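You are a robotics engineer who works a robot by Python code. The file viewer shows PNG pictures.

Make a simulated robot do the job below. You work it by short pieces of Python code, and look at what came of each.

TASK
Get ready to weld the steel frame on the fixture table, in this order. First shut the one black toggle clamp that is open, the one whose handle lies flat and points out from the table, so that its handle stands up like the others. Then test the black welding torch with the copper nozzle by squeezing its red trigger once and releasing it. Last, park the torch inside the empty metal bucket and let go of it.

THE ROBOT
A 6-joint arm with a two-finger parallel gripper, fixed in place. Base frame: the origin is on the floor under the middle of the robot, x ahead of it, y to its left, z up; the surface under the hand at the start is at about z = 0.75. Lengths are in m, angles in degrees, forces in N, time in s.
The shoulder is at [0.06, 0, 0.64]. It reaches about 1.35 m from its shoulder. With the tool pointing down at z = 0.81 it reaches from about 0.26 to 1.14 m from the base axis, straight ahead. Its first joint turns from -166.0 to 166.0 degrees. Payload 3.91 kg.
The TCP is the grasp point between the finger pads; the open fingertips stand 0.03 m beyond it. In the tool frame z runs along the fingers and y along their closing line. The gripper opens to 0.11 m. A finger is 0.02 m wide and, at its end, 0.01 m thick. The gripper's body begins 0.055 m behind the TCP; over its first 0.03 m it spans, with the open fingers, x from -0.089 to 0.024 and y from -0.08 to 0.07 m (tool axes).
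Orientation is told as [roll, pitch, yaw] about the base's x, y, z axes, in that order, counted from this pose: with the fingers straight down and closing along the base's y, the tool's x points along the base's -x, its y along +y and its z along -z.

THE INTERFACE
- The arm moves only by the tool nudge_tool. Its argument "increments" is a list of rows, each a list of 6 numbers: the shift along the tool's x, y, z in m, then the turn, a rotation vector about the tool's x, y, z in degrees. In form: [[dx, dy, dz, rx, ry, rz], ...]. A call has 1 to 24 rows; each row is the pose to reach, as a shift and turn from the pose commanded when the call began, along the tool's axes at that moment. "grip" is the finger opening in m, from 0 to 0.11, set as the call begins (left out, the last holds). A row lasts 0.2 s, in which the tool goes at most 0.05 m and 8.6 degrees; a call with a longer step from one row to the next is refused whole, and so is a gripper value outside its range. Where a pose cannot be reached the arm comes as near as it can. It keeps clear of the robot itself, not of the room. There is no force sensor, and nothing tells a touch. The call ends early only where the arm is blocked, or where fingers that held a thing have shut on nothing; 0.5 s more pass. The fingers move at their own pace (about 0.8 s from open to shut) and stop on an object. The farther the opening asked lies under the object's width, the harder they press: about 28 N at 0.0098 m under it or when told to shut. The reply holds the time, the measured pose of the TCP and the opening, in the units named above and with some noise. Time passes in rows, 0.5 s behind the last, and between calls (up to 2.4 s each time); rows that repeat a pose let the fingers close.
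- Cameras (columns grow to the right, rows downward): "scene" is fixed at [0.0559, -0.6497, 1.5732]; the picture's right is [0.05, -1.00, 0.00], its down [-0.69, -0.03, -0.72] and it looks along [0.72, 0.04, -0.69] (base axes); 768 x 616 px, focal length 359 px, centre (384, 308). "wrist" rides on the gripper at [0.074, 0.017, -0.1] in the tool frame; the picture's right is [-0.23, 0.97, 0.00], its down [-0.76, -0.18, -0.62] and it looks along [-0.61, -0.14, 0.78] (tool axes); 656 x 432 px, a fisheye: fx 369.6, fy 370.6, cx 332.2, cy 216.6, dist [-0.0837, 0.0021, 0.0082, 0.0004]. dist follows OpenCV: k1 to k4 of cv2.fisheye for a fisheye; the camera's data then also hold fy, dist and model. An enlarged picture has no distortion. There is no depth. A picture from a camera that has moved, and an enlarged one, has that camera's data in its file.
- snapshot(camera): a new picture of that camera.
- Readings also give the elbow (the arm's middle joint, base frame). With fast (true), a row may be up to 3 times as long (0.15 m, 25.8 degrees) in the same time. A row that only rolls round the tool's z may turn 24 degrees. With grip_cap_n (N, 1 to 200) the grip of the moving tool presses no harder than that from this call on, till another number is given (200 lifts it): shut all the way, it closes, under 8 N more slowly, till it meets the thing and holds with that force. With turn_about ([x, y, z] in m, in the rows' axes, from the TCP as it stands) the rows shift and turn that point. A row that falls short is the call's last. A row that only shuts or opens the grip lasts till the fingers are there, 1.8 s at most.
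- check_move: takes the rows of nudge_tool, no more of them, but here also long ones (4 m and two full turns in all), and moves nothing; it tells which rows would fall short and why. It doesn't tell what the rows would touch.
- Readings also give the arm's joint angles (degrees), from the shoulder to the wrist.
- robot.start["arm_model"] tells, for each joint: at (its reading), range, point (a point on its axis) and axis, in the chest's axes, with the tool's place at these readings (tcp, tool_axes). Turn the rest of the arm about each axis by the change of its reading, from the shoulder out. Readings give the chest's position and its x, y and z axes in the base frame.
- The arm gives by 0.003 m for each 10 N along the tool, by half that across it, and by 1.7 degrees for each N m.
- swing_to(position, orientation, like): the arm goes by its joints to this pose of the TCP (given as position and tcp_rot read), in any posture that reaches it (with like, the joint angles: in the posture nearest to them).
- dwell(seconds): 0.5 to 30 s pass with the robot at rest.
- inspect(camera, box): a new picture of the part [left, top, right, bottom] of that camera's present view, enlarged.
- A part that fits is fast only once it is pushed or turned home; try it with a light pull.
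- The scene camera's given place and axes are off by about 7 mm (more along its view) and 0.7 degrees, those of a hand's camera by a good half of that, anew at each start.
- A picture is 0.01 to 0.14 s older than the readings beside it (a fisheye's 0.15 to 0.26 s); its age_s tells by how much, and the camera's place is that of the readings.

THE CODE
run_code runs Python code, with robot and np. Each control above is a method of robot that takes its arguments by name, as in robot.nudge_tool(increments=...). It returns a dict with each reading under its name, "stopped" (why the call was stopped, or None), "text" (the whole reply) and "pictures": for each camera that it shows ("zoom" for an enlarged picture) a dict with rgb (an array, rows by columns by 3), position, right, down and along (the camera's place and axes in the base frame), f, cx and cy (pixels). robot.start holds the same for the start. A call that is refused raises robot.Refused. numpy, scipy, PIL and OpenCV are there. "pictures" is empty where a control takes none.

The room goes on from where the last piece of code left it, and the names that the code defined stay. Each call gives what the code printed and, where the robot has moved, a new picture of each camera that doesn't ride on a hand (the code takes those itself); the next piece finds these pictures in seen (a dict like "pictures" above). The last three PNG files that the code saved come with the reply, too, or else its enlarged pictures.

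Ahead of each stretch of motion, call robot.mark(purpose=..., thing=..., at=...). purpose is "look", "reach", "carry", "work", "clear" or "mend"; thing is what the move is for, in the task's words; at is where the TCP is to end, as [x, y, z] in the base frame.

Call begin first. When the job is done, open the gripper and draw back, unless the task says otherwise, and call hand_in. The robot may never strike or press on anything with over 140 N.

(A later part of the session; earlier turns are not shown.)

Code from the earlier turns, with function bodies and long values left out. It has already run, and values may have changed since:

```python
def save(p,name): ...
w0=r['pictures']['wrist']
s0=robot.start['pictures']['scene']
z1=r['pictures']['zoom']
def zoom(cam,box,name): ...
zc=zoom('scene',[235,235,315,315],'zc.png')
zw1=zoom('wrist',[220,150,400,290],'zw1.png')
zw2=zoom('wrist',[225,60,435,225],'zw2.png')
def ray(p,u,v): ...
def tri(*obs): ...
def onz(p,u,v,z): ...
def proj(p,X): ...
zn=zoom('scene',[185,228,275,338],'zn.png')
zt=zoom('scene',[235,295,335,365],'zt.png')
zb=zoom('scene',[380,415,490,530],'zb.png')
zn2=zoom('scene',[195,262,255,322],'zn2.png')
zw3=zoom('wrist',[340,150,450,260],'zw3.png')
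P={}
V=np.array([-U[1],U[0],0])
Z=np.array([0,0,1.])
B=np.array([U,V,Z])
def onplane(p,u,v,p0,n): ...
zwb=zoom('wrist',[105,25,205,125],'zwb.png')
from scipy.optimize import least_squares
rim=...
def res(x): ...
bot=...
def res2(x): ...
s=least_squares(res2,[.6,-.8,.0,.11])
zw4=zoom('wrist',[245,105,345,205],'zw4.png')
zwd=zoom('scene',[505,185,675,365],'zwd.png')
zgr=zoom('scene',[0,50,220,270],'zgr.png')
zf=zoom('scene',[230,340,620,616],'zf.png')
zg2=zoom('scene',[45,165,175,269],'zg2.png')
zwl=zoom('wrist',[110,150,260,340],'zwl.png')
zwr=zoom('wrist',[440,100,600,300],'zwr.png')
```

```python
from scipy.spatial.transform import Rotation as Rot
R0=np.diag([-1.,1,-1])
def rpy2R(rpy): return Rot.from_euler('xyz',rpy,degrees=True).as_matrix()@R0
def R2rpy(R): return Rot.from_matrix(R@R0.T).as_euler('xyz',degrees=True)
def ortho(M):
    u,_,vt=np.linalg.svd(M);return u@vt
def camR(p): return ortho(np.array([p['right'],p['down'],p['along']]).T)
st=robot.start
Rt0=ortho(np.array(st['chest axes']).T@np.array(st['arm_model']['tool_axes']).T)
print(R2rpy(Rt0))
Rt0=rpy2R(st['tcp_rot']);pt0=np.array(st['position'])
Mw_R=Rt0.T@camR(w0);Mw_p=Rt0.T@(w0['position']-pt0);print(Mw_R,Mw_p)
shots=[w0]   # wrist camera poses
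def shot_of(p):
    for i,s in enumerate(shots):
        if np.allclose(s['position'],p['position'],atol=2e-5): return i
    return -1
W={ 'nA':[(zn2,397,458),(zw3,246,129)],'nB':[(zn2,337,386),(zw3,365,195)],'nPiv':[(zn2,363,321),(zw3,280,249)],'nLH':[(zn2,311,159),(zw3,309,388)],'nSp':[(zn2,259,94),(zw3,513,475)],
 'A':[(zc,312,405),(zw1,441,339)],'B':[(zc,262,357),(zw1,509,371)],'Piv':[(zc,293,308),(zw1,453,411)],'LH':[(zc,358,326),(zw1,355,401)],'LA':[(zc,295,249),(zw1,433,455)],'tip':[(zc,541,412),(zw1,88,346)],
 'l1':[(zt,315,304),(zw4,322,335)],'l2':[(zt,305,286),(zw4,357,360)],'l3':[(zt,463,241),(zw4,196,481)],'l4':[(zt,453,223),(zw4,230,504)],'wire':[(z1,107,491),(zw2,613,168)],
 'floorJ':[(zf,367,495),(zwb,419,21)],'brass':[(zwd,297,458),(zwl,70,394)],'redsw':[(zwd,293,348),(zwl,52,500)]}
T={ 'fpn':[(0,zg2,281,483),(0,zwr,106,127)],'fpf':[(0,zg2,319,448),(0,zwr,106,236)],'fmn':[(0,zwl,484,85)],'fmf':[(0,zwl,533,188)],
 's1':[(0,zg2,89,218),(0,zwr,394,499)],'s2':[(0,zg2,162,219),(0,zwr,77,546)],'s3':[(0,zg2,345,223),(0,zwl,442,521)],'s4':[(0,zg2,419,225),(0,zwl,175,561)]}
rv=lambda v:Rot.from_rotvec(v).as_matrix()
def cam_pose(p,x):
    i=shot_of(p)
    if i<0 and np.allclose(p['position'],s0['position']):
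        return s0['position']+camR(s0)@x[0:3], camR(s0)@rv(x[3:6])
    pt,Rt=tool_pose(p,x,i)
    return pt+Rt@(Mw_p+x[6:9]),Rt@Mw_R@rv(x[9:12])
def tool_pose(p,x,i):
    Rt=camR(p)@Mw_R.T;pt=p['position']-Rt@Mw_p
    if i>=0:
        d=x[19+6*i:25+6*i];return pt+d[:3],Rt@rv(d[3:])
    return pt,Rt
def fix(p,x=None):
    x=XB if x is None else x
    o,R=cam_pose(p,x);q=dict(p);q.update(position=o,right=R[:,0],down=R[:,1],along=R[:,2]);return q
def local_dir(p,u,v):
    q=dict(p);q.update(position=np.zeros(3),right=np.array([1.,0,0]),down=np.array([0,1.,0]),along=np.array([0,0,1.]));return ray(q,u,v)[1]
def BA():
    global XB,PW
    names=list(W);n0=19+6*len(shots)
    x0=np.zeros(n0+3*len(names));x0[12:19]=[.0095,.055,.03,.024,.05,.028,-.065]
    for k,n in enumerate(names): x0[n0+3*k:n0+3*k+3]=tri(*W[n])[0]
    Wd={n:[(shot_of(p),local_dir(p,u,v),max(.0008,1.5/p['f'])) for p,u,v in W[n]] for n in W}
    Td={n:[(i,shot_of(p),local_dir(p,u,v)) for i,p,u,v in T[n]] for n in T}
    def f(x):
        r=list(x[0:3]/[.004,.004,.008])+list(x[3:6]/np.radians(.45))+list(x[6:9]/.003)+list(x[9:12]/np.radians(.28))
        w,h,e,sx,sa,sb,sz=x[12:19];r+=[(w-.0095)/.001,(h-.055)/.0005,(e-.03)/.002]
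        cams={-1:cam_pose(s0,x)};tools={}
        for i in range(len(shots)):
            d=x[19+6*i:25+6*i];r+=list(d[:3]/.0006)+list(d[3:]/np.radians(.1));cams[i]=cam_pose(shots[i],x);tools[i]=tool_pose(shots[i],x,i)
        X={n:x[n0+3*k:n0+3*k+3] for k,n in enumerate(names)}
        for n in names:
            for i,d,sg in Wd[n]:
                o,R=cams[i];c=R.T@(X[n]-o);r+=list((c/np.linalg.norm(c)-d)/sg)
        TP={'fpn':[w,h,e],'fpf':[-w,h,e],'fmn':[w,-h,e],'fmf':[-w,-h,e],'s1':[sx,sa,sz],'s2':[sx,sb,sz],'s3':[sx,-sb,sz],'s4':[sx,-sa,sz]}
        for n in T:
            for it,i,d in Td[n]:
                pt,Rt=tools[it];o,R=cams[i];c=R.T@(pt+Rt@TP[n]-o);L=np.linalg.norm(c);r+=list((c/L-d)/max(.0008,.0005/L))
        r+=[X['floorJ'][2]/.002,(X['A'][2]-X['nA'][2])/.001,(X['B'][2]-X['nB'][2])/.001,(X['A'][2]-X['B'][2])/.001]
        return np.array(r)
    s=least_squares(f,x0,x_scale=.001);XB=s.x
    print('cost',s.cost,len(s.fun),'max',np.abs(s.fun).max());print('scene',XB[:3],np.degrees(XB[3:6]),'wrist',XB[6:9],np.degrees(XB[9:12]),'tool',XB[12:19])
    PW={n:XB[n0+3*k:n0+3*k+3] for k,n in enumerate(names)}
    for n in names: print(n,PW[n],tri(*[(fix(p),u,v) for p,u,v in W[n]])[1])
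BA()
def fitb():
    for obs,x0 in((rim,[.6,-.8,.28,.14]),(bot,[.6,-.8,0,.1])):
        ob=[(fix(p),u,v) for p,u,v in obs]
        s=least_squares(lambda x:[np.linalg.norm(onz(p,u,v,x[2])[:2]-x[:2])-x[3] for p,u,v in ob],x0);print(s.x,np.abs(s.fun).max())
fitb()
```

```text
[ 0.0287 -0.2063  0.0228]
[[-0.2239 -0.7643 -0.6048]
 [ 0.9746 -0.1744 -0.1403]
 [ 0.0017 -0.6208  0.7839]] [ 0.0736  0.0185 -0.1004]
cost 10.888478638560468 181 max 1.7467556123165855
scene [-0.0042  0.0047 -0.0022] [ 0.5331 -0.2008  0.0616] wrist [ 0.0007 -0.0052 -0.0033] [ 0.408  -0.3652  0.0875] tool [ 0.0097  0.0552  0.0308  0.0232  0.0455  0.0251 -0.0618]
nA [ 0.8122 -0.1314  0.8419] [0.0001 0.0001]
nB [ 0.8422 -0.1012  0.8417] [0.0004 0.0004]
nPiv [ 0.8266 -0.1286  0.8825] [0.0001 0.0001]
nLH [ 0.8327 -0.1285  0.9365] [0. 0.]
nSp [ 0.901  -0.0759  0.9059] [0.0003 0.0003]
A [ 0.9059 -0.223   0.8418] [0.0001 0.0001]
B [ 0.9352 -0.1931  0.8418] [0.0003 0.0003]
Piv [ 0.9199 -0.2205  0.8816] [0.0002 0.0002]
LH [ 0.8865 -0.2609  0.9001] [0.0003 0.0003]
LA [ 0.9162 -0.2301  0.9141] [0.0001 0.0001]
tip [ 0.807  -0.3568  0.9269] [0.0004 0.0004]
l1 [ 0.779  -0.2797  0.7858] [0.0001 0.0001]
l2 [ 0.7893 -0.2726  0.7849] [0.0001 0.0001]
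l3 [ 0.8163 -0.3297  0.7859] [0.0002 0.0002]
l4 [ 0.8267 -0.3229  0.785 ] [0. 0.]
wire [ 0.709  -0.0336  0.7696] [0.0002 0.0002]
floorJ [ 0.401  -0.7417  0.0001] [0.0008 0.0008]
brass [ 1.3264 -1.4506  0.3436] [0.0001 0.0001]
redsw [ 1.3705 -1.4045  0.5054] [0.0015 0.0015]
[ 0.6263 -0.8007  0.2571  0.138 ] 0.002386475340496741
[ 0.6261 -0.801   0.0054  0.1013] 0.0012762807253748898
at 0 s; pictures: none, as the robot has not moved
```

```python
g=fix(zgr)
for nm,(u,v) in dict(botA=(425,333),botB=(467,318),botC=(362,305),topA=(325,192),topB=(372,183),topC=(443,212),topD=(400,228),lens=(447,275),hinge=(291,214)).items():
    print(nm,[Rt0.T@(onz(g,u,v,pt0[2]+h)-pt0) for h in (.07,.085,.12,.15,.17)])
for nm,(u,v) in dict(c1=(30,390),c2=(108,423),c3=(124,385),c4=(55,352)).items():
    print(nm,[Rt0.T@(onz(g,u,v,pt0[2]+h)-pt0) for h in (.085,.1,.12)])
am=st['arm_model'];Cp=np.array(st['chest position']);CR=ortho(np.array(st['chest axes']).T)
q0=np.array(am['at']);JP=np.array(am['point']);JA=np.array(am['axis']);JR=np.array(am['range']);idx=[0,1,3,4,5,6]
def fk(q,full=False):
    R=np.eye(3);t=np.zeros(3);pts=[]
    for j in idx:
        pts.append(Cp+CR@(R@JP[j]+t))
        Rj=rv(JA[j]/np.linalg.norm(JA[j])*np.radians(q[j]-q0[j]));t=t+R@(JP[j]-Rj@JP[j]);R=R@Rj
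    p=Cp+CR@(R@np.array(am['tcp'])+t);Rr=CR@R@ortho(np.array(am['tool_axes']).T)
    return (p,Rr,np.array(pts)) if full else (p,Rr)
def ik(p,R,qi):
    def f(x):
        q=np.zeros(7);q[idx]=x;pp,RR=fk(q);return np.r_[pp-p,.3*Rot.from_matrix(RR@R.T).as_rotvec()]
    s=least_squares(f,np.clip(np.array(qi)[idx],JR[idx,0]+.01,JR[idx,1]-.01),bounds=(JR[idx,0],JR[idx,1]),xtol=1e-10,ftol=1e-12,gtol=1e-12);q=np.zeros(7);q[idx]=s.x;return q,np.linalg.norm(s.fun)
print(fk(q0,True))
d=PW['A']-PW['nA'];print(np.degrees(np.arctan2(d[1],d[0]))+90)
for a_,b_ in(('B','A'),('nB','nA')):
    d=PW[a_]-PW[b_];print(np.degrees(np.arctan2(d[1],d[0])))
for n in ['A','B','LH','LA','tip','nLH','nSp']:
    o=PW['nPiv'] if n[0]=='n' else PW['Piv']
    l=B@(PW[n]-o);print(n,l,round(np.hypot(l[0],l[2]),4),round(np.degrees(np.arctan2(l[2],-l[0])),1))
nA2=onz(fix(zn2),544,386,PW['nA'][2]);print(B@(nA2-PW['nPiv']));mid=(nA2+PW['nA'])/2
t=onplane(fix(zn),252,58,mid,V);print('ntip',t,B@(t-PW['nPiv']))
zg3=zoom('scene',[70,100,180,188],'zg3.png')
```

```text
botA [array([-0.0903, -0.0459, -0.0698]), array([-0.0542, -0.0723, -0.0849]), array([ 0.0299, -0.1338, -0.1203]), array([ 0.1021, -0.1865, -0.1507]), array([ 0.1501, -0.2216, -0.1709])]
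botB [array([-0.1154, -0.0606, -0.0697]), array([-0.0779, -0.086 , -0.0849]), array([ 0.0097, -0.1455, -0.1203]), array([ 0.0848, -0.1965, -0.1506]), array([ 0.1349, -0.2305, -0.1709])]
botC [array([-0.1341,  0.0212, -0.0695]), array([-0.0955, -0.0091, -0.0847]), array([-0.0053, -0.0798, -0.1201]), array([ 0.072 , -0.1404, -0.1505]), array([ 0.1235, -0.1809, -0.1707])]
topA [array([-0.3811,  0.1994, -0.0683]), array([-0.3279,  0.1585, -0.0836]), array([-0.2038,  0.0633, -0.1192]), array([-0.0974, -0.0183, -0.1497]), array([-0.0264, -0.0727, -0.17  ])]
topB [array([-0.4087,  0.1738, -0.0683]), array([-0.3538,  0.1345, -0.0835]), array([-0.2259,  0.0428, -0.1191]), array([-0.1162, -0.0358, -0.1497]), array([-0.0431, -0.0882, -0.17  ])]
topC [array([-0.3318,  0.0694, -0.0687]), array([-0.2815,  0.0363, -0.084 ]), array([-0.1641, -0.0411, -0.1195]), array([-0.0635, -0.1074, -0.15  ]), array([ 0.0035, -0.1516, -0.1703])]
topD [array([-0.2909,  0.0827, -0.0688]), array([-0.243 ,  0.0488, -0.0841]), array([-0.1313, -0.0304, -0.1196]), array([-0.0355, -0.0983, -0.15  ]), array([ 0.0284, -0.1435, -0.1704])]
lens [array([-0.1916, -0.0073, -0.0693]), array([-0.1496, -0.0359, -0.0845]), array([-0.0515, -0.1027, -0.12  ]), array([ 0.0326, -0.16  , -0.1504]), array([ 0.0886, -0.1982, -0.1707])]
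hinge [array([-0.3214,  0.191 , -0.0685]), array([-0.2717,  0.1507, -0.0838]), array([-0.1558,  0.0566, -0.1194]), array([-0.0564, -0.024 , -0.1498]), array([ 0.0098, -0.0778, -0.1702])]
c1 [array([ 0.0312,  0.1024, -0.0849]), array([ 0.0619,  0.0651, -0.1001]), array([ 0.1029,  0.0154, -0.1203])]
c2 [array([ 0.0664,  0.0306, -0.0852]), array([ 0.0949, -0.0022, -0.1003]), array([ 0.1329, -0.046 , -0.1205])]
c3 [array([ 0.0228,  0.0557, -0.085 ]), array([ 0.054 ,  0.0213, -0.1002]), array([ 0.0957, -0.0245, -0.1204])]
c4 [array([-0.0175,  0.1286, -0.0847]), array([ 0.0162,  0.0897, -0.0999]), array([ 0.0613,  0.0378, -0.1201])]
(array([ 0.5708, -0.1518,  1.2499]), array([[-1.    , -0.0004,  0.0036],
       [-0.0004,  1.    ,  0.0005],
       [-0.0036,  0.0005, -1.    ]]), array([[ 0.06  ,  0.0002,  0.4911],
       [ 0.06  ,  0.0001,  0.6411],
       [ 0.0878, -0.0082,  1.235 ],
       [ 0.2324, -0.0513,  1.3351],
       [ 0.5701, -0.1519,  1.4549],
       [ 0.5703, -0.1519,  1.3849]]))
45.639808318499036
45.55773467080616
45.21829994480593
A [-0.0116  0.0082 -0.0398] 0.0414 -73.7
B [ 0.0303  0.0084 -0.0398] 0.05 -127.3
LH [-0.0521 -0.0047  0.0186] 0.0554 19.6
LA [-0.0094 -0.0041  0.0326] 0.0339 73.8
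tip [-0.1762 -0.0156  0.0454] 0.182 14.4
nLH [ 0.0043 -0.0042  0.0541] 0.0542 94.5
nSp [ 0.0897 -0.0158  0.0234] 0.0928 165.4
[-0.0113 -0.038  -0.0406]
ntip [ 0.8416 -0.1346  1.0606] [ 0.0062 -0.0148  0.1781]
zg3.png (616, 768, 3) {'position': array([ 0.0559, -0.6497,  1.5732]), 'right': array([ 0.0499, -0.9988,  0.    ]), 'down': array([-0.6891, -0.0344, -0.7238]), 'along': array([ 0.7229,  0.0361, -0.69  ]), 'f': 2506.3, 'cx': 2192.3, 'cy': 1453.0, 'age_s': 0.07}
at 0 s; pictures: zg3.png
```

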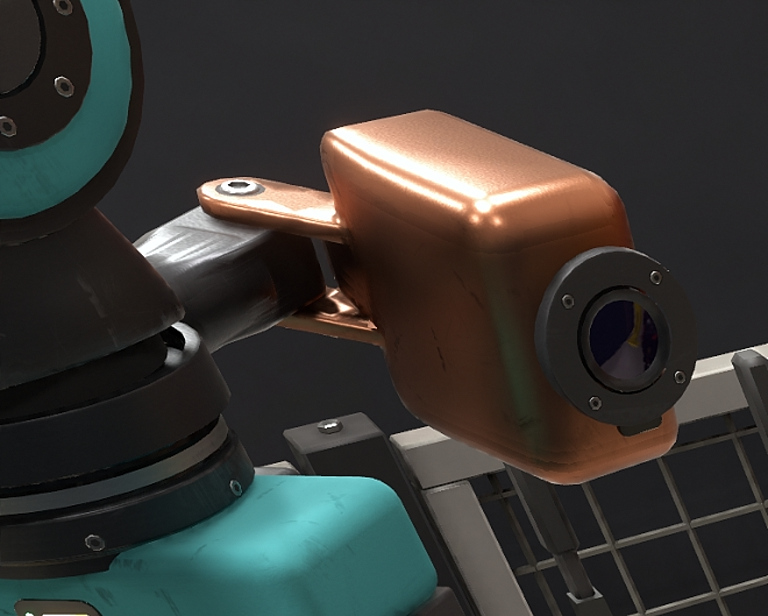

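```python
a=np.radians(45.5);U=np.array([np.cos(a),np.sin(a),0]);V=np.array([-U[1],U[0],0]);B=np.array([U,V,Z])
C=PW['Piv']-0.015*V
def clamp_pose(ang,r):
    t=np.radians(ang);h=-np.cos(t)*U+np.sin(t)*Z
    z=-h;x=V;y=np.cross(z,x)
    return C+r*h,np.array([x,y,z]).T
cmd=[pt0.copy(),rpy2R([0.05,-0.2,-0.03])]
def rows_of(poses):
    p0,Rc=cmd
    return [list(map(float,np.r_[Rc.T@(p-p0),Rot.from_matrix(Rc.T@R).as_rotvec(degrees=True)])) for p,R in poses]
def steps(poses):
    L=[tuple(cmd)]+list(poses)
    return np.array([[np.linalg.norm(b[0]-a[0]),np.degrees(Rot.from_matrix(a[1].T@b[1]).magnitude())] for a,b in zip(L,L[1:])])
def ease(n,k=.25):
    t=np.arange(1,n+1)/n;v=1/(1-k)
    return np.where(t<k,v*t*t/(2*k),np.where(t>1-k,1-v*(1-t)**2/(2*k),v*(t-k/2)))
def slerp(Ra,Rb,s): return Ra@rv(Rot.from_matrix(Ra.T@Rb).as_rotvec()*s)
def line(a,b,n): return [(a[0]+(b[0]-a[0])*s,slerp(a[1],b[1],s)) for s in ease(n)]
last=st
def go(poses,**kw):
    global last
    r=robot.nudge_tool(increments=rows_of(poses),**kw);last=r
    if r['stopped'] is None: cmd[0],cmd[1]=poses[-1][0].copy(),poses[-1][1].copy()
    print(r['text']);print('stopped',r['stopped'],'err',np.array(r['position'])-poses[-1][0],Rot.from_matrix(poses[-1][1].T@rpy2R(r['tcp_rot'])).as_rotvec(degrees=True))
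    return r
def show_ik(poses,q=None,every=1):
    q=np.array(last['joint angles']) if q is None else q
    for i,(p,R) in enumerate(poses):
        q,e=ik(p,R,q)
        if i%every==0 or i==len(poses)-1: print(p,q.round(0),round(e,4))
    return q
pre=clamp_pose(14.5,.245)
path=line(cmd,pre,15)
print(steps(path).max(0))
q=show_ik(path,every=2)
arc=[clamp_pose(x,.155) for x in np.linspace(14.5,91,6)]
show_ik(arc,q)
print(robot.check_move(increments=rows_of(path+arc))['text'])
```

```text
[0.0387 7.6267]
[ 0.5766 -0.156   1.2433] [ 17.  -1.   0.  73.   1. 108. -16.] 0.0
[ 0.5946 -0.1795  1.2145] [ 22.  -0.   0.  76.   9. 104. -15.] 0.0
[ 0.6271 -0.2217  1.1625] [ 28.   2.   0.  80.  22.  98. -15.] 0.0
[ 0.6609 -0.2657  1.1084] [ 34.   6.   0.  84.  35.  92. -16.] 0.0
[ 0.6947 -0.3096  1.0544] [ 39.  10.   0.  87.  48.  88. -18.] 0.0
[ 0.7285 -0.3536  1.0003] [ 42.  15.   0.  90.  62.  85. -20.] 0.0
[ 0.7553 -0.3885  0.9573] [ 43.  20.   0.  92.  73.  84. -22.] 0.0
[ 0.7644 -0.4002  0.9429] [ 44.  22.   0.  92.  77.  84. -23.] 0.0
[ 0.8254 -0.3381  0.9204] [ 37.  23.   0.  93.  80.  78. -24.] 0.0
[ 0.8363 -0.327   0.9586] [ 35.  21.   0.  86.  63.  73. -11.] 0.0
[ 0.8539 -0.3091  0.9914] [31. 21.  0. 78. 46. 74.  3.] 0.0
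[ 0.8769 -0.2857  1.0163] [26. 24.  0. 68. 28. 79. 16.] 0.0
[ 0.9038 -0.2584  1.0318] [20. 28.  0. 58. 13. 88. 25.] 0.0
[ 0.9325 -0.2291  1.0365] [ 15.  34.   0.  46.  -1. 100.  30.] 0.0
every row is in reach
at 0 s; pictures: scene
```

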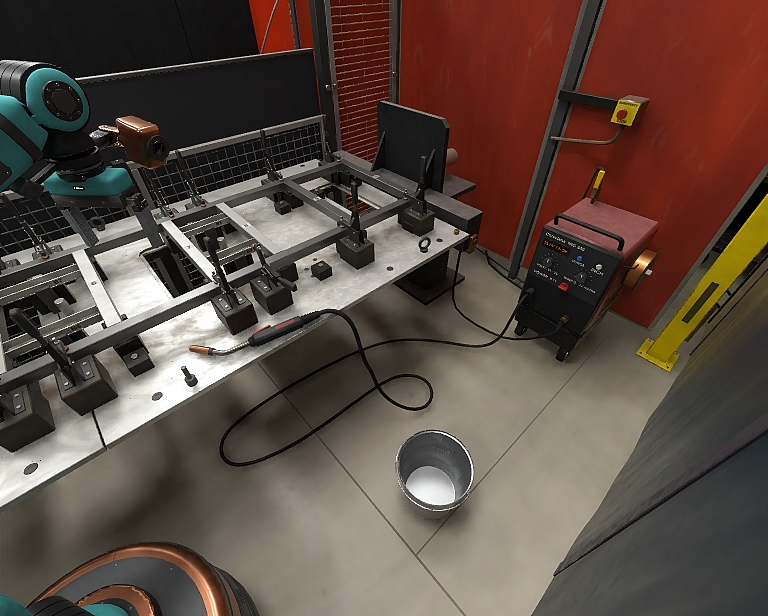

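```python
robot.mark(purpose='reach',thing='handle of the open black toggle clamp',at=list(map(float,clamp_pose(14.5,.155)[0])))
r1=go(path,grip=0.055)
w1=robot.snapshot(camera='wrist')['pictures']['wrist'];save(w1,'w1.png')
for n in ['tip','Piv','A','B','nA','l1','l4']: print(n,proj(fix(w1),PW[n]))
```

```text
time_s: 4.2
position: [0.7625, -0.3988, 0.9438]
tcp_rot: [75.5, 0.0, -44.4]
gripper_width: 0.0552
joint angles: [43.8, 21.1, 0.0, 92.4, 77.0, 83.6, -23.0]
elbow: [0.246, -0.1781, 1.176]
joints allow a turn about the tool's z of: [190.0, -150.0]
chest position: [0.063, -0.0015, 0.6405]
chest axes: [[1.0, 0.0, -0.0037], [0.0, 1.0, 0.0025], [0.0037, -0.0025, 1.0]]
stopped None err [-0.0019  0.0014  0.0009] [-0.      0.0968 -0.025 ]
tip [343.1923 131.0296]
Piv [335.2759  39.2199]
A [290.4468  41.879 ]
B [304.3865  32.7229]
nA [255.4733 -74.8366]
l1 [141.2329  49.1585]
l4 [171.845  122.0014]
at 4 s; pictures: scene, w1.png
```

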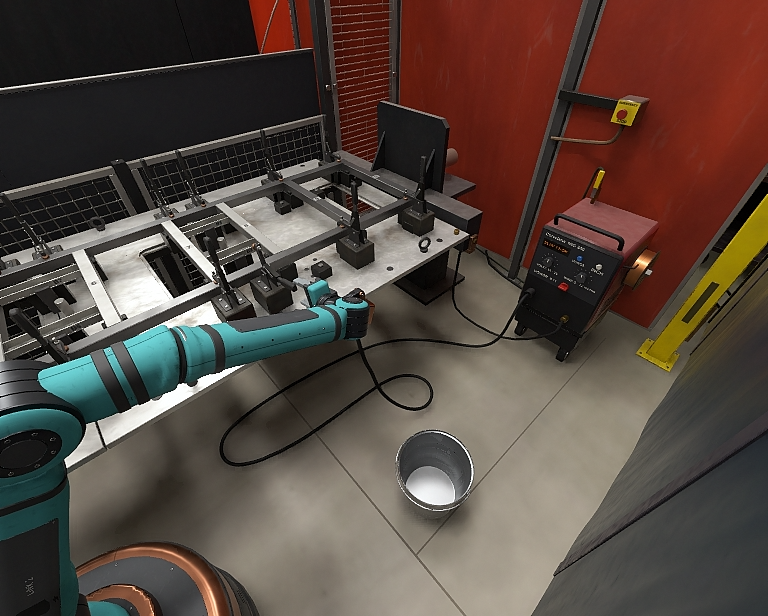

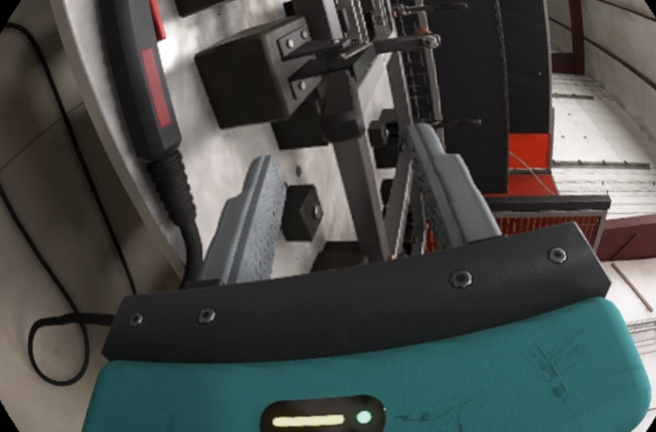

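```python
y1=zoom('wrist',[265,10,405,150],'y1.png')
y2=zoom('wrist',[90,0,240,170],'y2.png')
y3=zoom('scene',[270,255,390,351],'y3.png')
for n in ['tip','Piv','A','B','LH','LA']: print(n,proj(fix(y1),PW[n]))
for n in ['l1','l2','l3','l4']: print(n,proj(fix(y2),PW[n]))
```

```text
y1.png (656, 656, 3) {'position': array([ 0.646 , -0.4133,  0.9856]), 'right': array([0.3329, 0.0145, 0.9428]), 'down': array([ 0.0894, -0.9958, -0.0164]), 'along': array([ 0.9387,  0.0898, -0.3329]), 'f': 1377.4, 'cx': 314.9, 'cy': 906.9, 'age_s': 0.249}
y2.png (656, 656, 3) {'position': array([ 0.646 , -0.4133,  0.9856]), 'right': array([0.3329, 0.0145, 0.9428]), 'down': array([ 0.0894, -0.9958, -0.0164]), 'along': array([ 0.9387,  0.0898, -0.3329]), 'f': 838.6, 'cx': 864.9, 'cy': 764.8, 'age_s': 0.249}
y3.png (616, 768, 3) {'position': array([ 0.0559, -0.6497,  1.5732]), 'right': array([ 0.0499, -0.9988,  0.    ]), 'down': array([-0.6891, -0.0344, -0.7238]), 'along': array([ 0.7229,  0.0361, -0.69  ]), 'f': 2297.4, 'cx': 729.6, 'cy': 340.0, 'age_s': 0.105}
tip [356.8205 581.4468]
Piv [327.6214 175.2637]
A [141.7106 184.1246]
B [198.5552 139.8114]
LH [358.1385 249.3442]
LA [463.8125 176.6132]
l1 [315.819  284.6602]
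l2 [353.0091 284.8607]
l3 [427.7853 533.9204]
l4 [456.1957 524.3427]
at 4 s; pictures: y1.png, y2.png, y3.png
```

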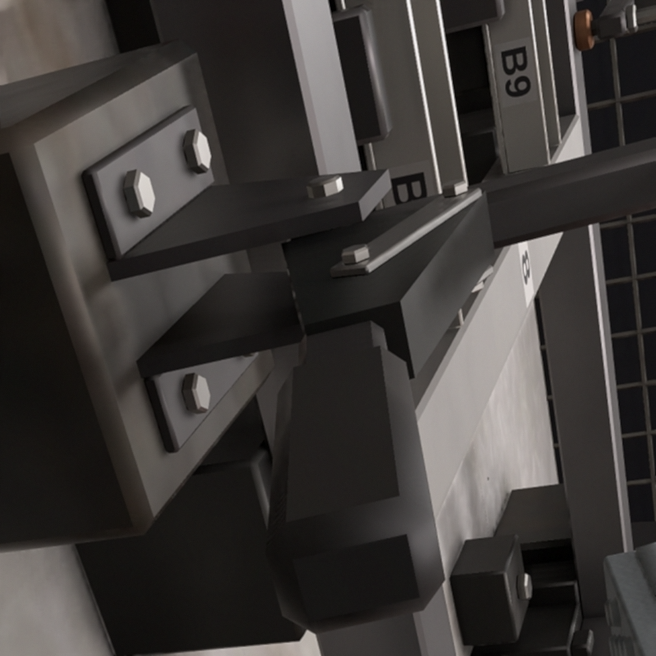

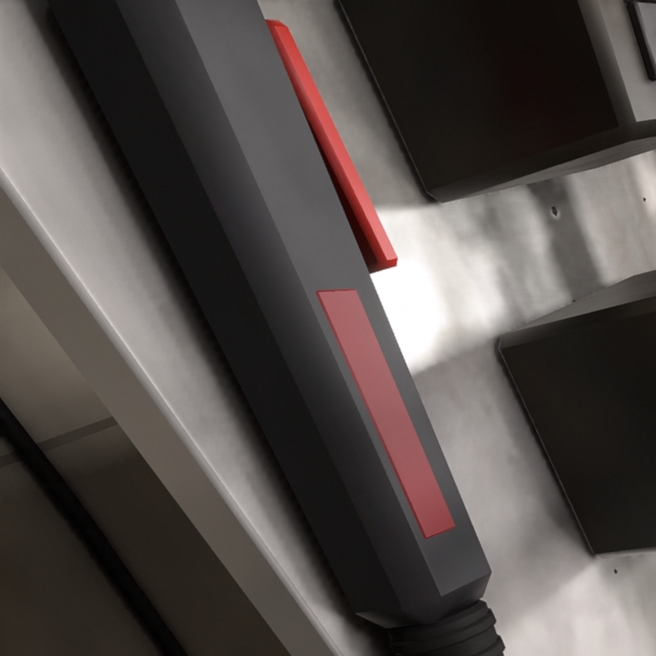

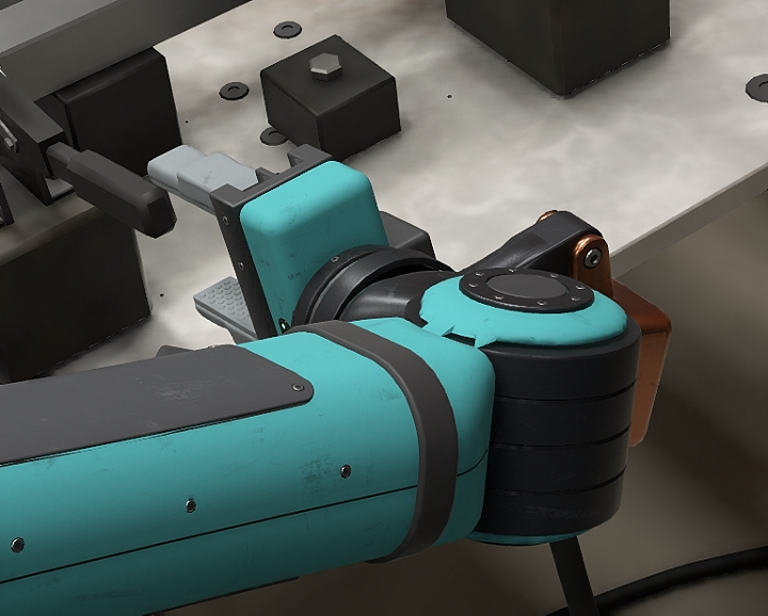

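```python
shots.append(w1)
for n,o in dict(tip=(y1,357,579),Piv=(y1,325,181),A=(y1,144,192),B=(y1,202,149),LH=(y1,355,251),LA=(y1,454,187),l1=(y2,316,291),l2=(y2,356,289),l3=(y2,426,538),l4=(y2,456,526)).items(): W[n].append(o)
BA();fitb()
A2=onz(fix(y1),201,392,PW['A'][2]);print('A2',B@(A2-PW['Piv']),B@(PW['A']-PW['Piv']),'tip',B@(PW['tip']-PW['Piv']))
def in_frame(p,pt,Rt):
    q=dict(p);q.update(position=Rt.T@(p['position']-pt),right=Rt.T@p['right'],down=Rt.T@p['down'],along=Rt.T@p['along']);return q
def meas(r): return np.array(r['position']),rpy2R(r['tcp_rot'])
def link5(r):
    p,R=meas(r);return p,R@rv(np.array([0,0,-np.radians(r['joint angles'][6])]))
for F in (meas,link5):
    print(F.__name__,'hinge',tri((in_frame(fix(zg3),*F(st)),237,187),(in_frame(fix(y3),*F(r1)),593,258)),'corner',tri((in_frame(fix(zg3),*F(st)),428,112),(in_frame(fix(y3),*F(r1)),668,322)),tri((in_frame(fix(zg3),*F(st)),610,185),(in_frame(fix(y3),*F(r1)),641,441)))
p,R=meas(r1);print('tip in tool',R.T@(PW['tip']-p))
```

```text
cost 15.973953525279407 217 max 1.7422370836818644
scene [-0.0048  0.0046 -0.0041] [ 0.4863 -0.1151  0.1533] wrist [ 0.0005 -0.0051 -0.0041] [ 0.4878 -0.4275  0.1436] tool [ 0.0097  0.0552  0.0302  0.0232  0.0455  0.025  -0.0625]
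nA [ 0.8125 -0.1315  0.8416] [0.0002 0.0002]
nB [ 0.8426 -0.1013  0.8414] [0.0005 0.0005]
nPiv [ 0.8272 -0.1287  0.8819] [0. 0.]
nLH [ 0.8333 -0.1287  0.9361] [0. 0.]
nSp [ 0.9019 -0.076   0.9053] [0.0003 0.0003]
A [ 0.9067 -0.2237  0.8416] [0.0002 0.0004 0.0005]
B [ 0.9363 -0.1939  0.8416] [0.0001 0.0007 0.0007]
Piv [ 0.9206 -0.2209  0.8807] [0.0002 0.0003 0.0001]
LH [ 0.8865 -0.2611  0.8996] [0.0002 0.0005 0.0004]
LA [ 0.9182 -0.2304  0.9117] [0.0006 0.0005 0.0005]
tip [ 0.8065 -0.3569  0.9271] [0.0006 0.0005 0.0003]
l1 [ 0.7795 -0.2801  0.7844] [0.0004 0.0001 0.0003]
l2 [ 0.7895 -0.2729  0.7845] [0.0002 0.0001 0.0003]
l3 [ 0.8167 -0.3303  0.7843] [0.0004 0.0002 0.0004]
l4 [ 0.8267 -0.3232  0.7844] [0.0001 0.     0.0002]
wire [ 0.7094 -0.0334  0.7691] [0.0001 0.0001]
floorJ [ 0.3991 -0.7413 -0.0001] [0.0007 0.0007]
brass [ 1.3262 -1.4552  0.3401] [0.0001 0.0001]
redsw [ 1.3706 -1.409   0.5024] [0.0015 0.0015]
[ 0.6248 -0.8016  0.255   0.1383] 0.002343156035034988
[ 0.6245 -0.802   0.0027  0.1015] 0.001206244337037532
A2 [-0.0116 -0.0384 -0.0391] [-0.0118  0.008  -0.0391] tip [-0.1769 -0.014   0.0465]
meas hinge (array([-0.0849, -0.0009, -0.1412]), array([0.0003, 0.0003])) corner (array([-0.1065, -0.0395, -0.1515]), array([0.0007, 0.0007])) (array([-0.0863, -0.0904, -0.1423]), array([0.0005, 0.0005]))
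link5 hinge (array([-0.0841,  0.03  , -0.138 ]), array([0.0026, 0.0026])) corner (array([-0.1194,  0.0025, -0.1475]), array([0.0026, 0.0026])) (array([-0.1178, -0.0512, -0.1388]), array([0.0003, 0.0003]))
tip in tool [-0.0021 -0.0009  0.063 ]
at 4 s; pictures: none, as the robot has not moved
```

```python
C=PW['Piv']-0.0148*V
cmd[0]=np.array(last['position'])
gp=clamp_pose(14.7,.155)
r2=go(line(cmd,gp,5))
r3=go([gp],grip=0.0)
w2=robot.snapshot(camera='wrist')['pictures']['wrist'];save(w2,'w2.png')
y4=zoom('scene',[235,235,355,331],'y4.png')
```

```text
time_s: 5.6
position: [0.8254, -0.3385, 0.9188]
tcp_rot: [75.5, 0.0, -44.3]
gripper_width: 0.0552
joint angles: [37.5, 22.7, 0.0, 92.8, 79.7, 77.7, -23.8]
elbow: [0.2746, -0.1614, 1.1698]
joints allow a turn about the tool's z of: [190.0, -140.0]
chest position: [0.0632, -0.0013, 0.6404]
chest axes: [[1.0, -0.0001, -0.0041], [0.0001, 1.0, 0.0022], [0.0041, -0.0022, 1.0]]
stopped None err [-0.0006 -0.0003 -0.0012] [-0.2     0.1935 -0.0504]
time_s: 6.1
position: [0.8257, -0.3387, 0.9186]
tcp_rot: [75.1, 0.0, -44.5]
gripper_width: 0.022
joint angles: [37.5, 22.7, 0.0, 92.6, 79.3, 77.5, -23.3]
elbow: [0.273, -0.1668, 1.1689]
joints allow a turn about the tool's z of: [190.0, -140.0]
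chest position: [0.0632, -0.0013, 0.6404]
chest axes: [[1.0, 0.0001, -0.004], [-0.0001, 1.0, 0.0022], [0.004, -0.0022, 1.0]]
stopped None err [-0.0003 -0.0005 -0.0014] [ 0.2  0.  -0. ]
y4.png (616, 768, 3) {'position': array([ 0.0559, -0.6497,  1.5732]), 'right': array([ 0.0499, -0.9988,  0.    ]), 'down': array([-0.6891, -0.0344, -0.7238]), 'along': array([ 0.7229,  0.0361, -0.69  ]), 'f': 2297.4, 'cx': 953.6, 'cy': 468.0, 'age_s': 0.125}
at 6 s; pictures: scene, w2.png, y4.png
```

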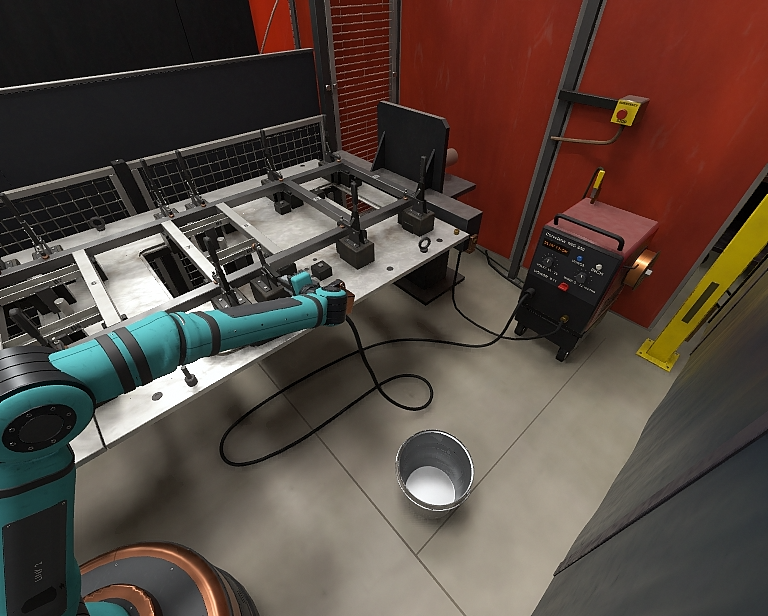

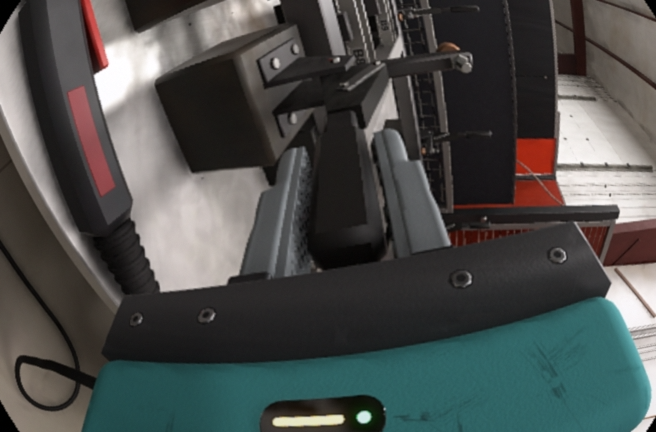

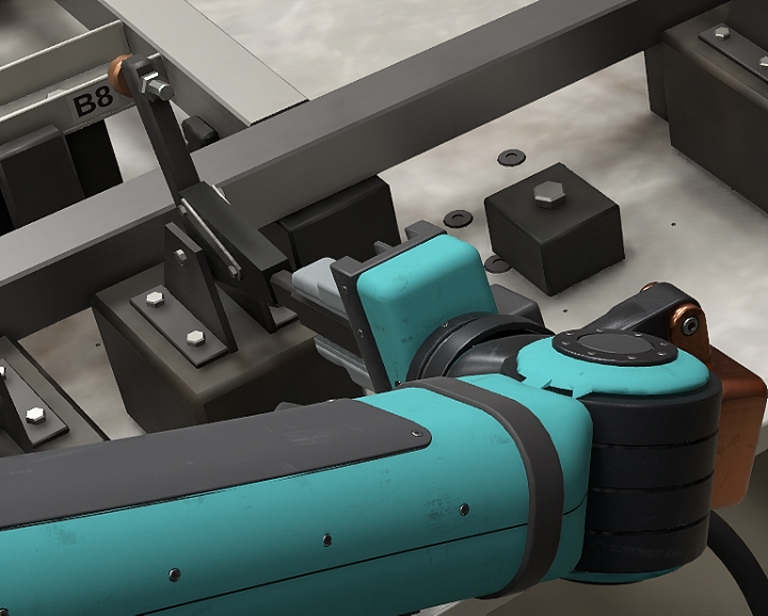

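```python
y5=zoom('wrist',[320,10,490,130],'y5.png')
nLA=tri((fix(zn2),319,226),(fix(zw3),360,338))[0]
ntip=onplane(fix(zn),252,58,PW['nPiv']-.015*V,V)
Sp=onplane(fix(zc),277,111,C,V)
op=np.array([B@(x-PW['Piv']) for x in (PW['LH'],PW['LA'],PW['tip'],Sp)])[:,[0,2]]
cl=np.array([B@(x-PW['nPiv']) for x in (PW['nLH'],nLA,ntip,PW['nSp'])])[:,[0,2]]
print(op,cl)
def f(x):
    t=np.radians(x[2]);M=np.array([[np.cos(t),np.sin(t)],[-np.sin(t),np.cos(t)]]);return ((op-x[:2])@M.T+x[:2]-cl).ravel()
s=least_squares(f,[0,0,77]);print(s.x,s.fun)
y6=zoom('scene',[195,228,245,268],'y6.png');print(proj(fix(y6),ntip))
```

```text
y5.png (656, 656, 3) {'position': array([ 0.7093, -0.353 ,  0.9621]), 'right': array([0.3395, 0.0184, 0.9405]), 'down': array([ 0.09  , -0.9959, -0.0129]), 'along': array([ 0.9363,  0.0891, -0.3397]), 'f': 1118.3, 'cx': 42.8, 'cy': 861.9, 'age_s': 0.236}
[[-0.0525  0.0189]
 [-0.0085  0.031 ]
 [-0.1769  0.0465]
 [-0.0027  0.0897]] [[0.0043 0.0542]
 [0.028  0.0158]
 [0.006  0.1786]
 [0.0899 0.0233]]
[-0.0004 -0.0013 76.4453] [ 0.0027 -0.0001  0.0011 -0.0017 -0.0013  0.0029 -0.0025 -0.0011]
y6.png (616, 768, 3) {'position': array([ 0.0559, -0.6497,  1.5732]), 'right': array([ 0.0499, -0.9988,  0.    ]), 'down': array([-0.6891, -0.0344, -0.7238]), 'along': array([ 0.7229,  0.0361, -0.69  ]), 'f': 5513.8, 'cx': 2903.0, 'cy': 1229.6, 'age_s': 0.125}
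[175.4491 159.8647]
at 6 s; pictures: y5.png, y6.png
```

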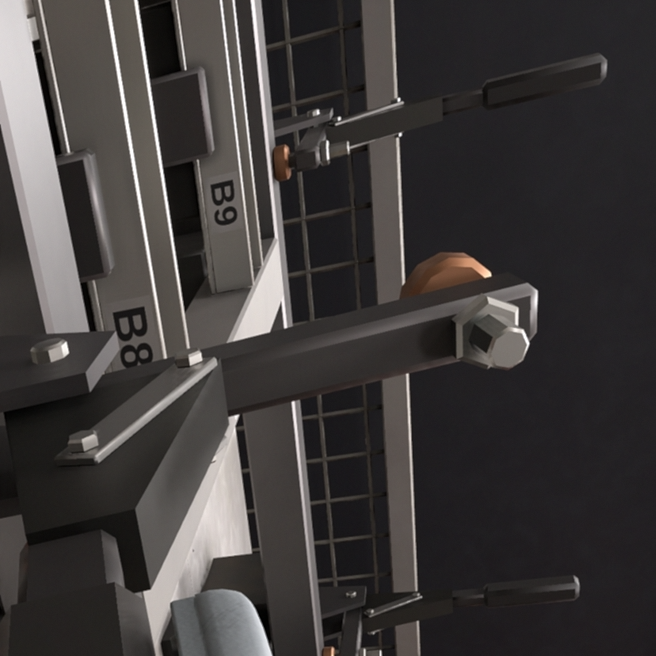

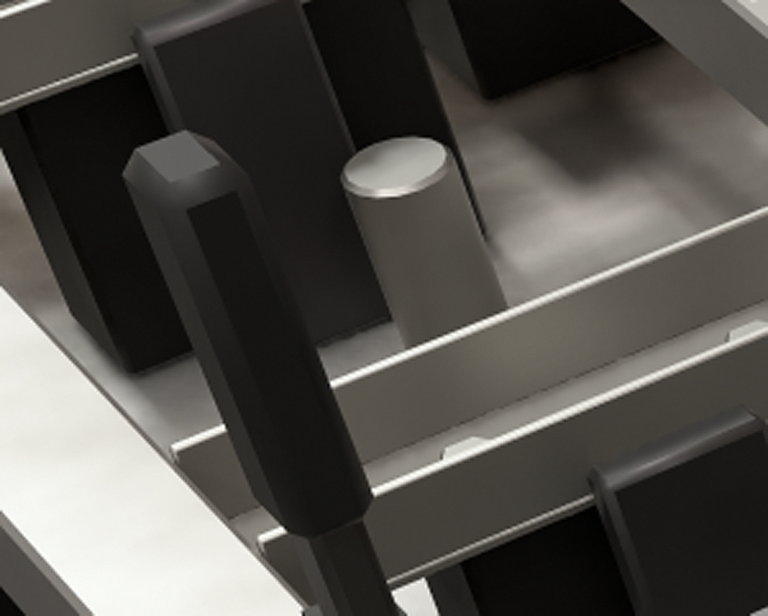

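```python
arc=[clamp_pose(14.7+(92-14.7)*s,.155) for s in ease(17,.3)]
arc=[(p+np.array([0,0,-.0007]),R) for p,R in arc]
print(steps(arc).max(0))
robot.mark(purpose='work',thing='shut the open black toggle clamp',at=list(map(float,arc[-1][0])))
r4=go(arc)
w3=robot.snapshot(camera='wrist')['pictures']['wrist'];save(w3,'w3.png')
y7=zoom('scene',[185,205,325,325],'y7.png')
off=PW['Piv']-PW['nPiv']
for x in (PW['nLH'],nLA,PW['nSp'],ntip): print(proj(fix(y7),x+off),proj(fix(w3),x+off))
```

```text
[0.0176 6.4958]
time_s: 10.0
position: [0.9319, -0.2335, 1.0348]
tcp_rot: [-0.3, -0.1, -45.0]
gripper_width: 0.022
joint angles: [14.7, 33.3, 0.0, 47.4, -0.4, 99.1, 30.1]
elbow: [0.4144, -0.0916, 1.1112]
joints allow a turn about the tool's z of: [130.0, -190.0]
chest position: [0.0626, -0.002, 0.6404]
chest axes: [[1.0, -0.002, -0.004], [0.002, 1.0, 0.0028], [0.004, -0.0028, 1.0]]
stopped None err [-0.003  -0.0061 -0.0001] [-1.6996 -0.0899  0.5019]
y7.png (616, 768, 3) {'position': array([ 0.0559, -0.6497,  1.5732]), 'right': array([ 0.0499, -0.9988,  0.    ]), 'down': array([-0.6891, -0.0344, -0.7238]), 'along': array([ 0.7229,  0.0361, -0.69  ]), 'f': 1842.7, 'cx': 1046.2, 'cy': 528.7, 'age_s': 0.116}
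[407.7562 280.2928] [348.3179  82.2971]
[404.1648 314.9382] [381.1018  59.6849]
[370.1132 254.7102] [472.8314  65.9249]
[369.4607  85.1543] [374.6184 245.5217]
at 10 s; pictures: scene, w3.png, y7.png
```

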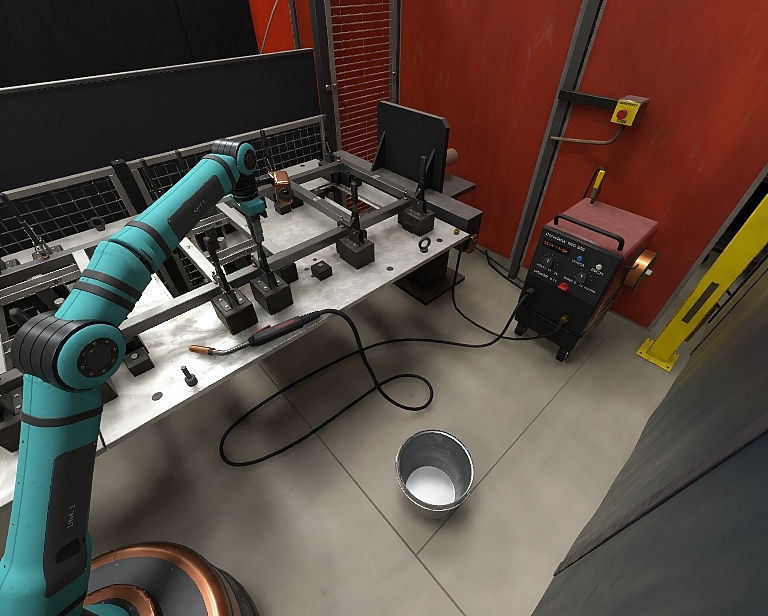

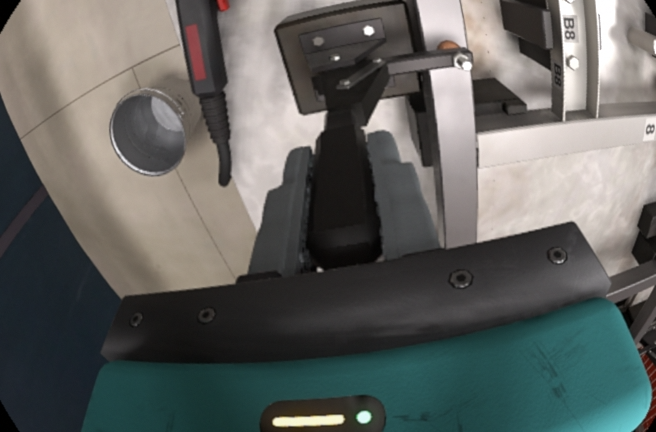

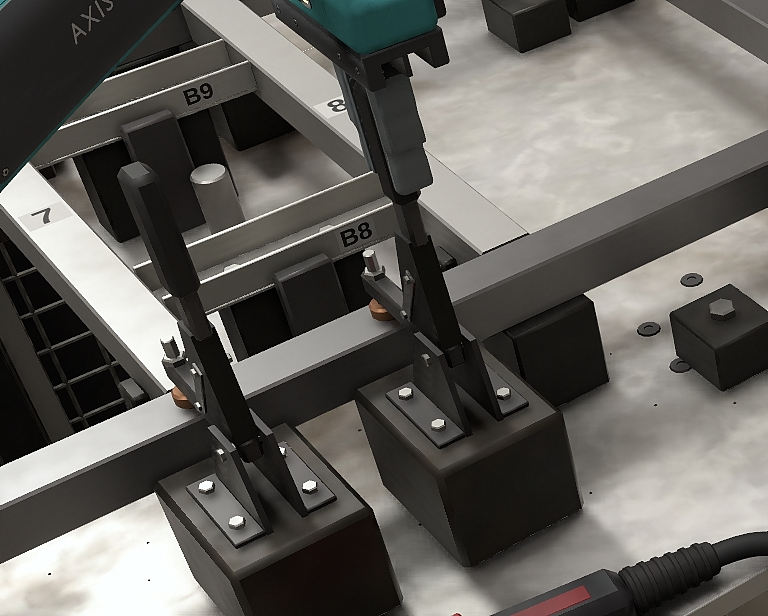

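```python
y8=zoom('scene',[200,245,290,317],'y8.png')
for x in (PW['nLH'],nLA,PW['nSp'],PW['nPiv'],PW['nA']): print(proj(fix(y8),x),proj(fix(y8),x+off))
y9=zoom('wrist',[290,10,490,130],'y9.png')
for x in (PW['nLH'],nLA,PW['nSp'],PW['nPiv'],PW['nA']): print(proj(fix(y9),x+off))
y10=zoom('wrist',[90,0,270,200],'y10.png')
```

```text
y8.png (616, 768, 3) {'position': array([ 0.0559, -0.6497,  1.5732]), 'right': array([ 0.0499, -0.9988,  0.    ]), 'down': array([-0.6891, -0.0344, -0.7238]), 'along': array([ 0.7229,  0.0361, -0.69  ]), 'f': 3063.2, 'cx': 1570.1, 'cy': 538.4, 'age_s': 0.116}
[152.5371 278.1454] [508.7873 125.462 ]
[159.2801 333.6643] [502.817  183.0545]
[109.9274 222.9399] [446.2116  82.9349]
[195.9149 412.5291] [539.3127 256.4635]
[223.6992 527.184 ] [560.4544 366.8488]
y9.png (656, 656, 3) {'position': array([ 0.8913, -0.1681,  1.1342]), 'right': array([ 0.8483,  0.5294, -0.0037]), 'down': array([ 0.4153, -0.6611,  0.6247]), 'along': array([ 0.3283, -0.5316, -0.7808]), 'f': 962.8, 'cx': 128.0, 'cy': 788.1, 'age_s': 0.227}
[172.5097 418.2223]
[267.1502 342.8026]
[551.7607 335.3   ]
[145.7734 336.2608]
[ 94.7548 279.5532]
y10.png (656, 656, 3) {'position': array([ 0.8913, -0.1681,  1.1342]), 'right': array([ 0.8483,  0.5294, -0.0037]), 'down': array([ 0.4153, -0.6611,  0.6247]), 'along': array([ 0.3283, -0.5316, -0.7808]), 'f': 756.9, 'cx': 779.5, 'cy': 690.4, 'age_s': 0.227}
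at 10 s; pictures: y8.png, y9.png, y10.png
```

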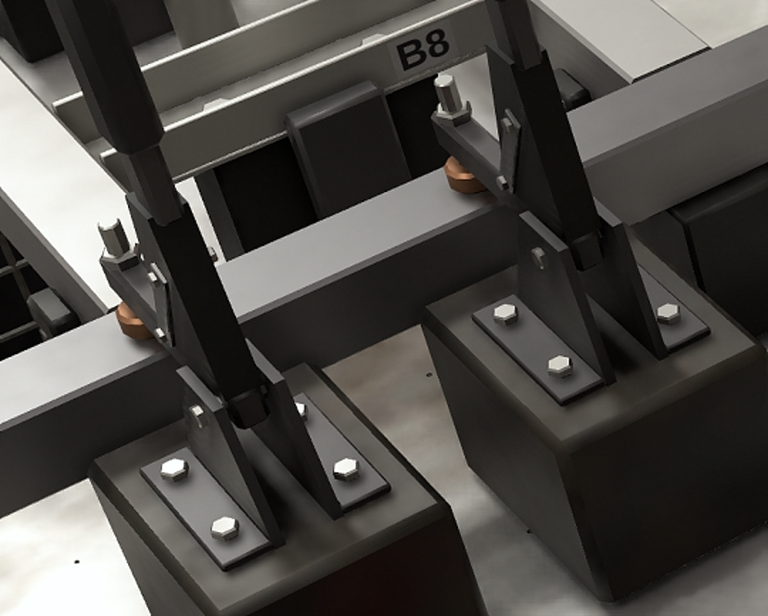

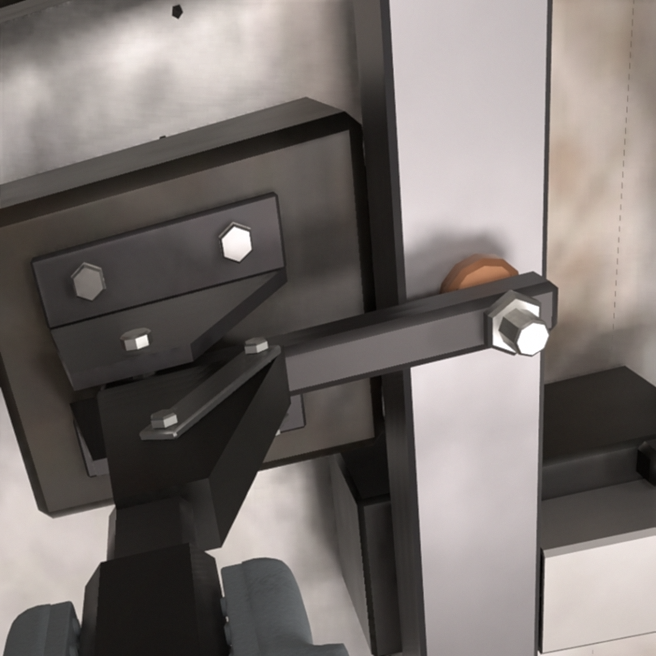

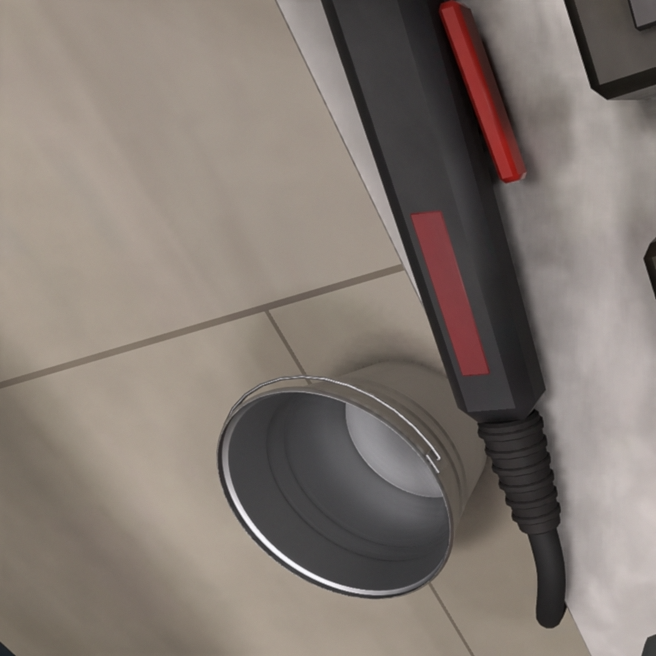

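```python
shots.append(w3)
for n,o in dict(Piv=(y9,136,334),A=(y9,89,284),B=(y9,237,244),l1=(y10,412,214),l2=(y10,442,211),l3=(y10,463,375),l4=(y10,490,374),floorJ=(y10,265,309)).items(): W[n].append(o)
rim+=[(y10,u,v) for u,v in [(300,388),(250,398),(222,435),(219,480),(245,535),(300,582),(370,598),(425,583),(452,535),(437,475),(385,420)]]
BA();fitb()
Lc=np.mean([PW[k] for k in('l1','l2','l3','l4')],0)
N=(PW['l1']+PW['l2']-PW['l3']-PW['l4']);N[2]=0;N/=np.linalg.norm(N);M=np.array([N[1],-N[0],0])
TO=Lc.copy();TO[2]=(Lc[2]+.75)/2;TB=np.array([N,M,Z]);print(TO,N,M)
tl=lambda X:TB@(X-TO)
F=fix
print('trig end top',tl(tri((F(zw4),462,382),(F(y2),394,260),(F(zt),266,266),(F(y10),512,181))[0]))
print('trig root top',tl(tri((F(zw4),556,238),(F(y2),279,21),(F(zt),143,329),(F(y10),448,5))[0]))
for nm,(p,u,v) in dict(trEndOut=(zw4,468,376),trRootOut=(zw4,563,246),trEndIn=(zw4,443,362),sideIn1=(zw4,244,549),sideIn2=(zw4,548,208),sideOut1=(zw4,146,452),sideOut2=(zw4,442,104),neck=(zw4,545,103),bend=(zw2,405,188),nozB=(zw2,483,179),nozT=(zw2,599,168),wire=(zw2,613,168),bootEnd=(zw2,108,520),bootStart=(zw2,155,470),b2=(y10,541,530)).items():
    print(nm,tl(onz(F(p),u,v,TO[2])))
print('blocks',tl(tri((F(zt),280,197),(F(zw1),408,190),(F(y2),499,344))[0]),tl(tri((F(z1),282,443),(F(zw2),443,308))[0]),tl(onz(F(y2),436,199,.75)),tl(onz(F(y2),593,554,.75)))
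print('edge',[tl(onz(F(z1),u,v,.75)) for u,v in((220,615),(480,460),(767,291))])
print('wall',[onz(F(s0),u,v,0) for u,v in((530,615),(555,574),(620,470),(672,378))])
```

```text
cost 18.84247952028406 247 max 2.2597103876911526
scene [-0.0041  0.0031 -0.0056] [ 0.3557 -0.1247  0.1754] wrist [ 0.0003 -0.005  -0.0054] [ 0.6327 -0.4979  0.1533] tool [ 0.0097  0.0553  0.0294  0.023   0.0456  0.0251 -0.0635]
nA [ 0.8111 -0.1321  0.8421] [0.0001 0.0001]
nB [ 0.841  -0.102   0.8421] [0.0004 0.0004]
nPiv [ 0.8259 -0.1293  0.8824] [0.0001 0.0001]
nLH [ 0.8321 -0.1292  0.9365] [0. 0.]
nSp [ 0.9005 -0.0767  0.9057] [0.0003 0.0003]
A [ 0.9047 -0.2245  0.8422] [0.0003 0.0005 0.0004 0.0003]
B [ 0.934  -0.1949  0.8423] [0.0001 0.0008 0.0005 0.0004]
Piv [ 0.9184 -0.2215  0.8812] [0.0002 0.0005 0.0002 0.0005]
LH [ 0.885  -0.2616  0.8999] [0.0003 0.0005 0.0005]
LA [ 0.9166 -0.231   0.912 ] [0.0006 0.0005 0.0006]
tip [ 0.8054 -0.3576  0.9274] [0.0006 0.0004 0.0003]
l1 [ 0.7782 -0.2807  0.7846] [0.0006 0.0003 0.0001 0.0004]
l2 [ 0.7882 -0.2734  0.7846] [0.0003 0.0003 0.0004 0.0003]
l3 [ 0.815 -0.331  0.785] [0.0003 0.0002 0.0003 0.    ]
l4 [ 0.825  -0.3239  0.785 ] [0.0001 0.0001 0.0001 0.0001]
wire [ 0.7079 -0.0339  0.7697] [0.0002 0.0002]
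floorJ [ 0.3947 -0.7422  0.0002] [0.0012 0.0005 0.0008]
brass [ 1.3203 -1.4538  0.3419] [0.0001 0.0001]
redsw [ 1.3652 -1.408   0.5036] [0.0015 0.0015]
[ 0.6201 -0.8011  0.2597  0.138 ] 0.005734282213358977
[ 0.6199 -0.8021  0.0054  0.1014] 0.0013430676937236236
[ 0.8016 -0.3022  0.7674] [-0.59    0.8074  0.    ] [0.8074 0.59   0.    ]
trig end top [0.0392 0.0352 0.0074]
trig root top [0.092  0.0275 0.0081]
trEndOut [0.0397 0.0384 0.    ]
trRootOut [0.0893 0.0328 0.    ]
trEndIn [ 0.0386  0.03   -0.    ]
sideIn1 [-0.0524  0.0237  0.    ]
sideIn2 [0.0954 0.0222 0.    ]
sideOut1 [-0.0431 -0.0188  0.    ]
sideOut2 [ 0.0999 -0.019   0.    ]
neck [0.1182 0.002  0.    ]
bend [0.1884 0.0031 0.    ]
nozB [0.2205 0.033  0.    ]
nozT [0.2666 0.0777 0.    ]
wire [0.2717 0.0837 0.    ]
bootEnd [-0.1164  0.0011  0.    ]
bootStart [-0.0602  0.0026  0.    ]
b2 [-0.1163  0.0012  0.    ]
blocks [ 0.016   0.0947 -0.0147] [ 0.1461  0.0749 -0.0136] [ 0.0618  0.0933 -0.0174] [-0.0679  0.1104 -0.0174]
edge [array([ 0.232 , -0.064 , -0.0174]), array([ 0.0185, -0.0265, -0.0174]), array([-0.2768,  0.0232, -0.0174])]
wall [array([ 0.2438, -1.1201,  0.    ]), array([ 0.3617, -1.2368,  0.    ]), array([ 0.7475, -1.6253,  0.    ]), array([ 1.2502, -2.1039,  0.    ])]
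at 10 s; pictures: none, as the robot has not moved
```

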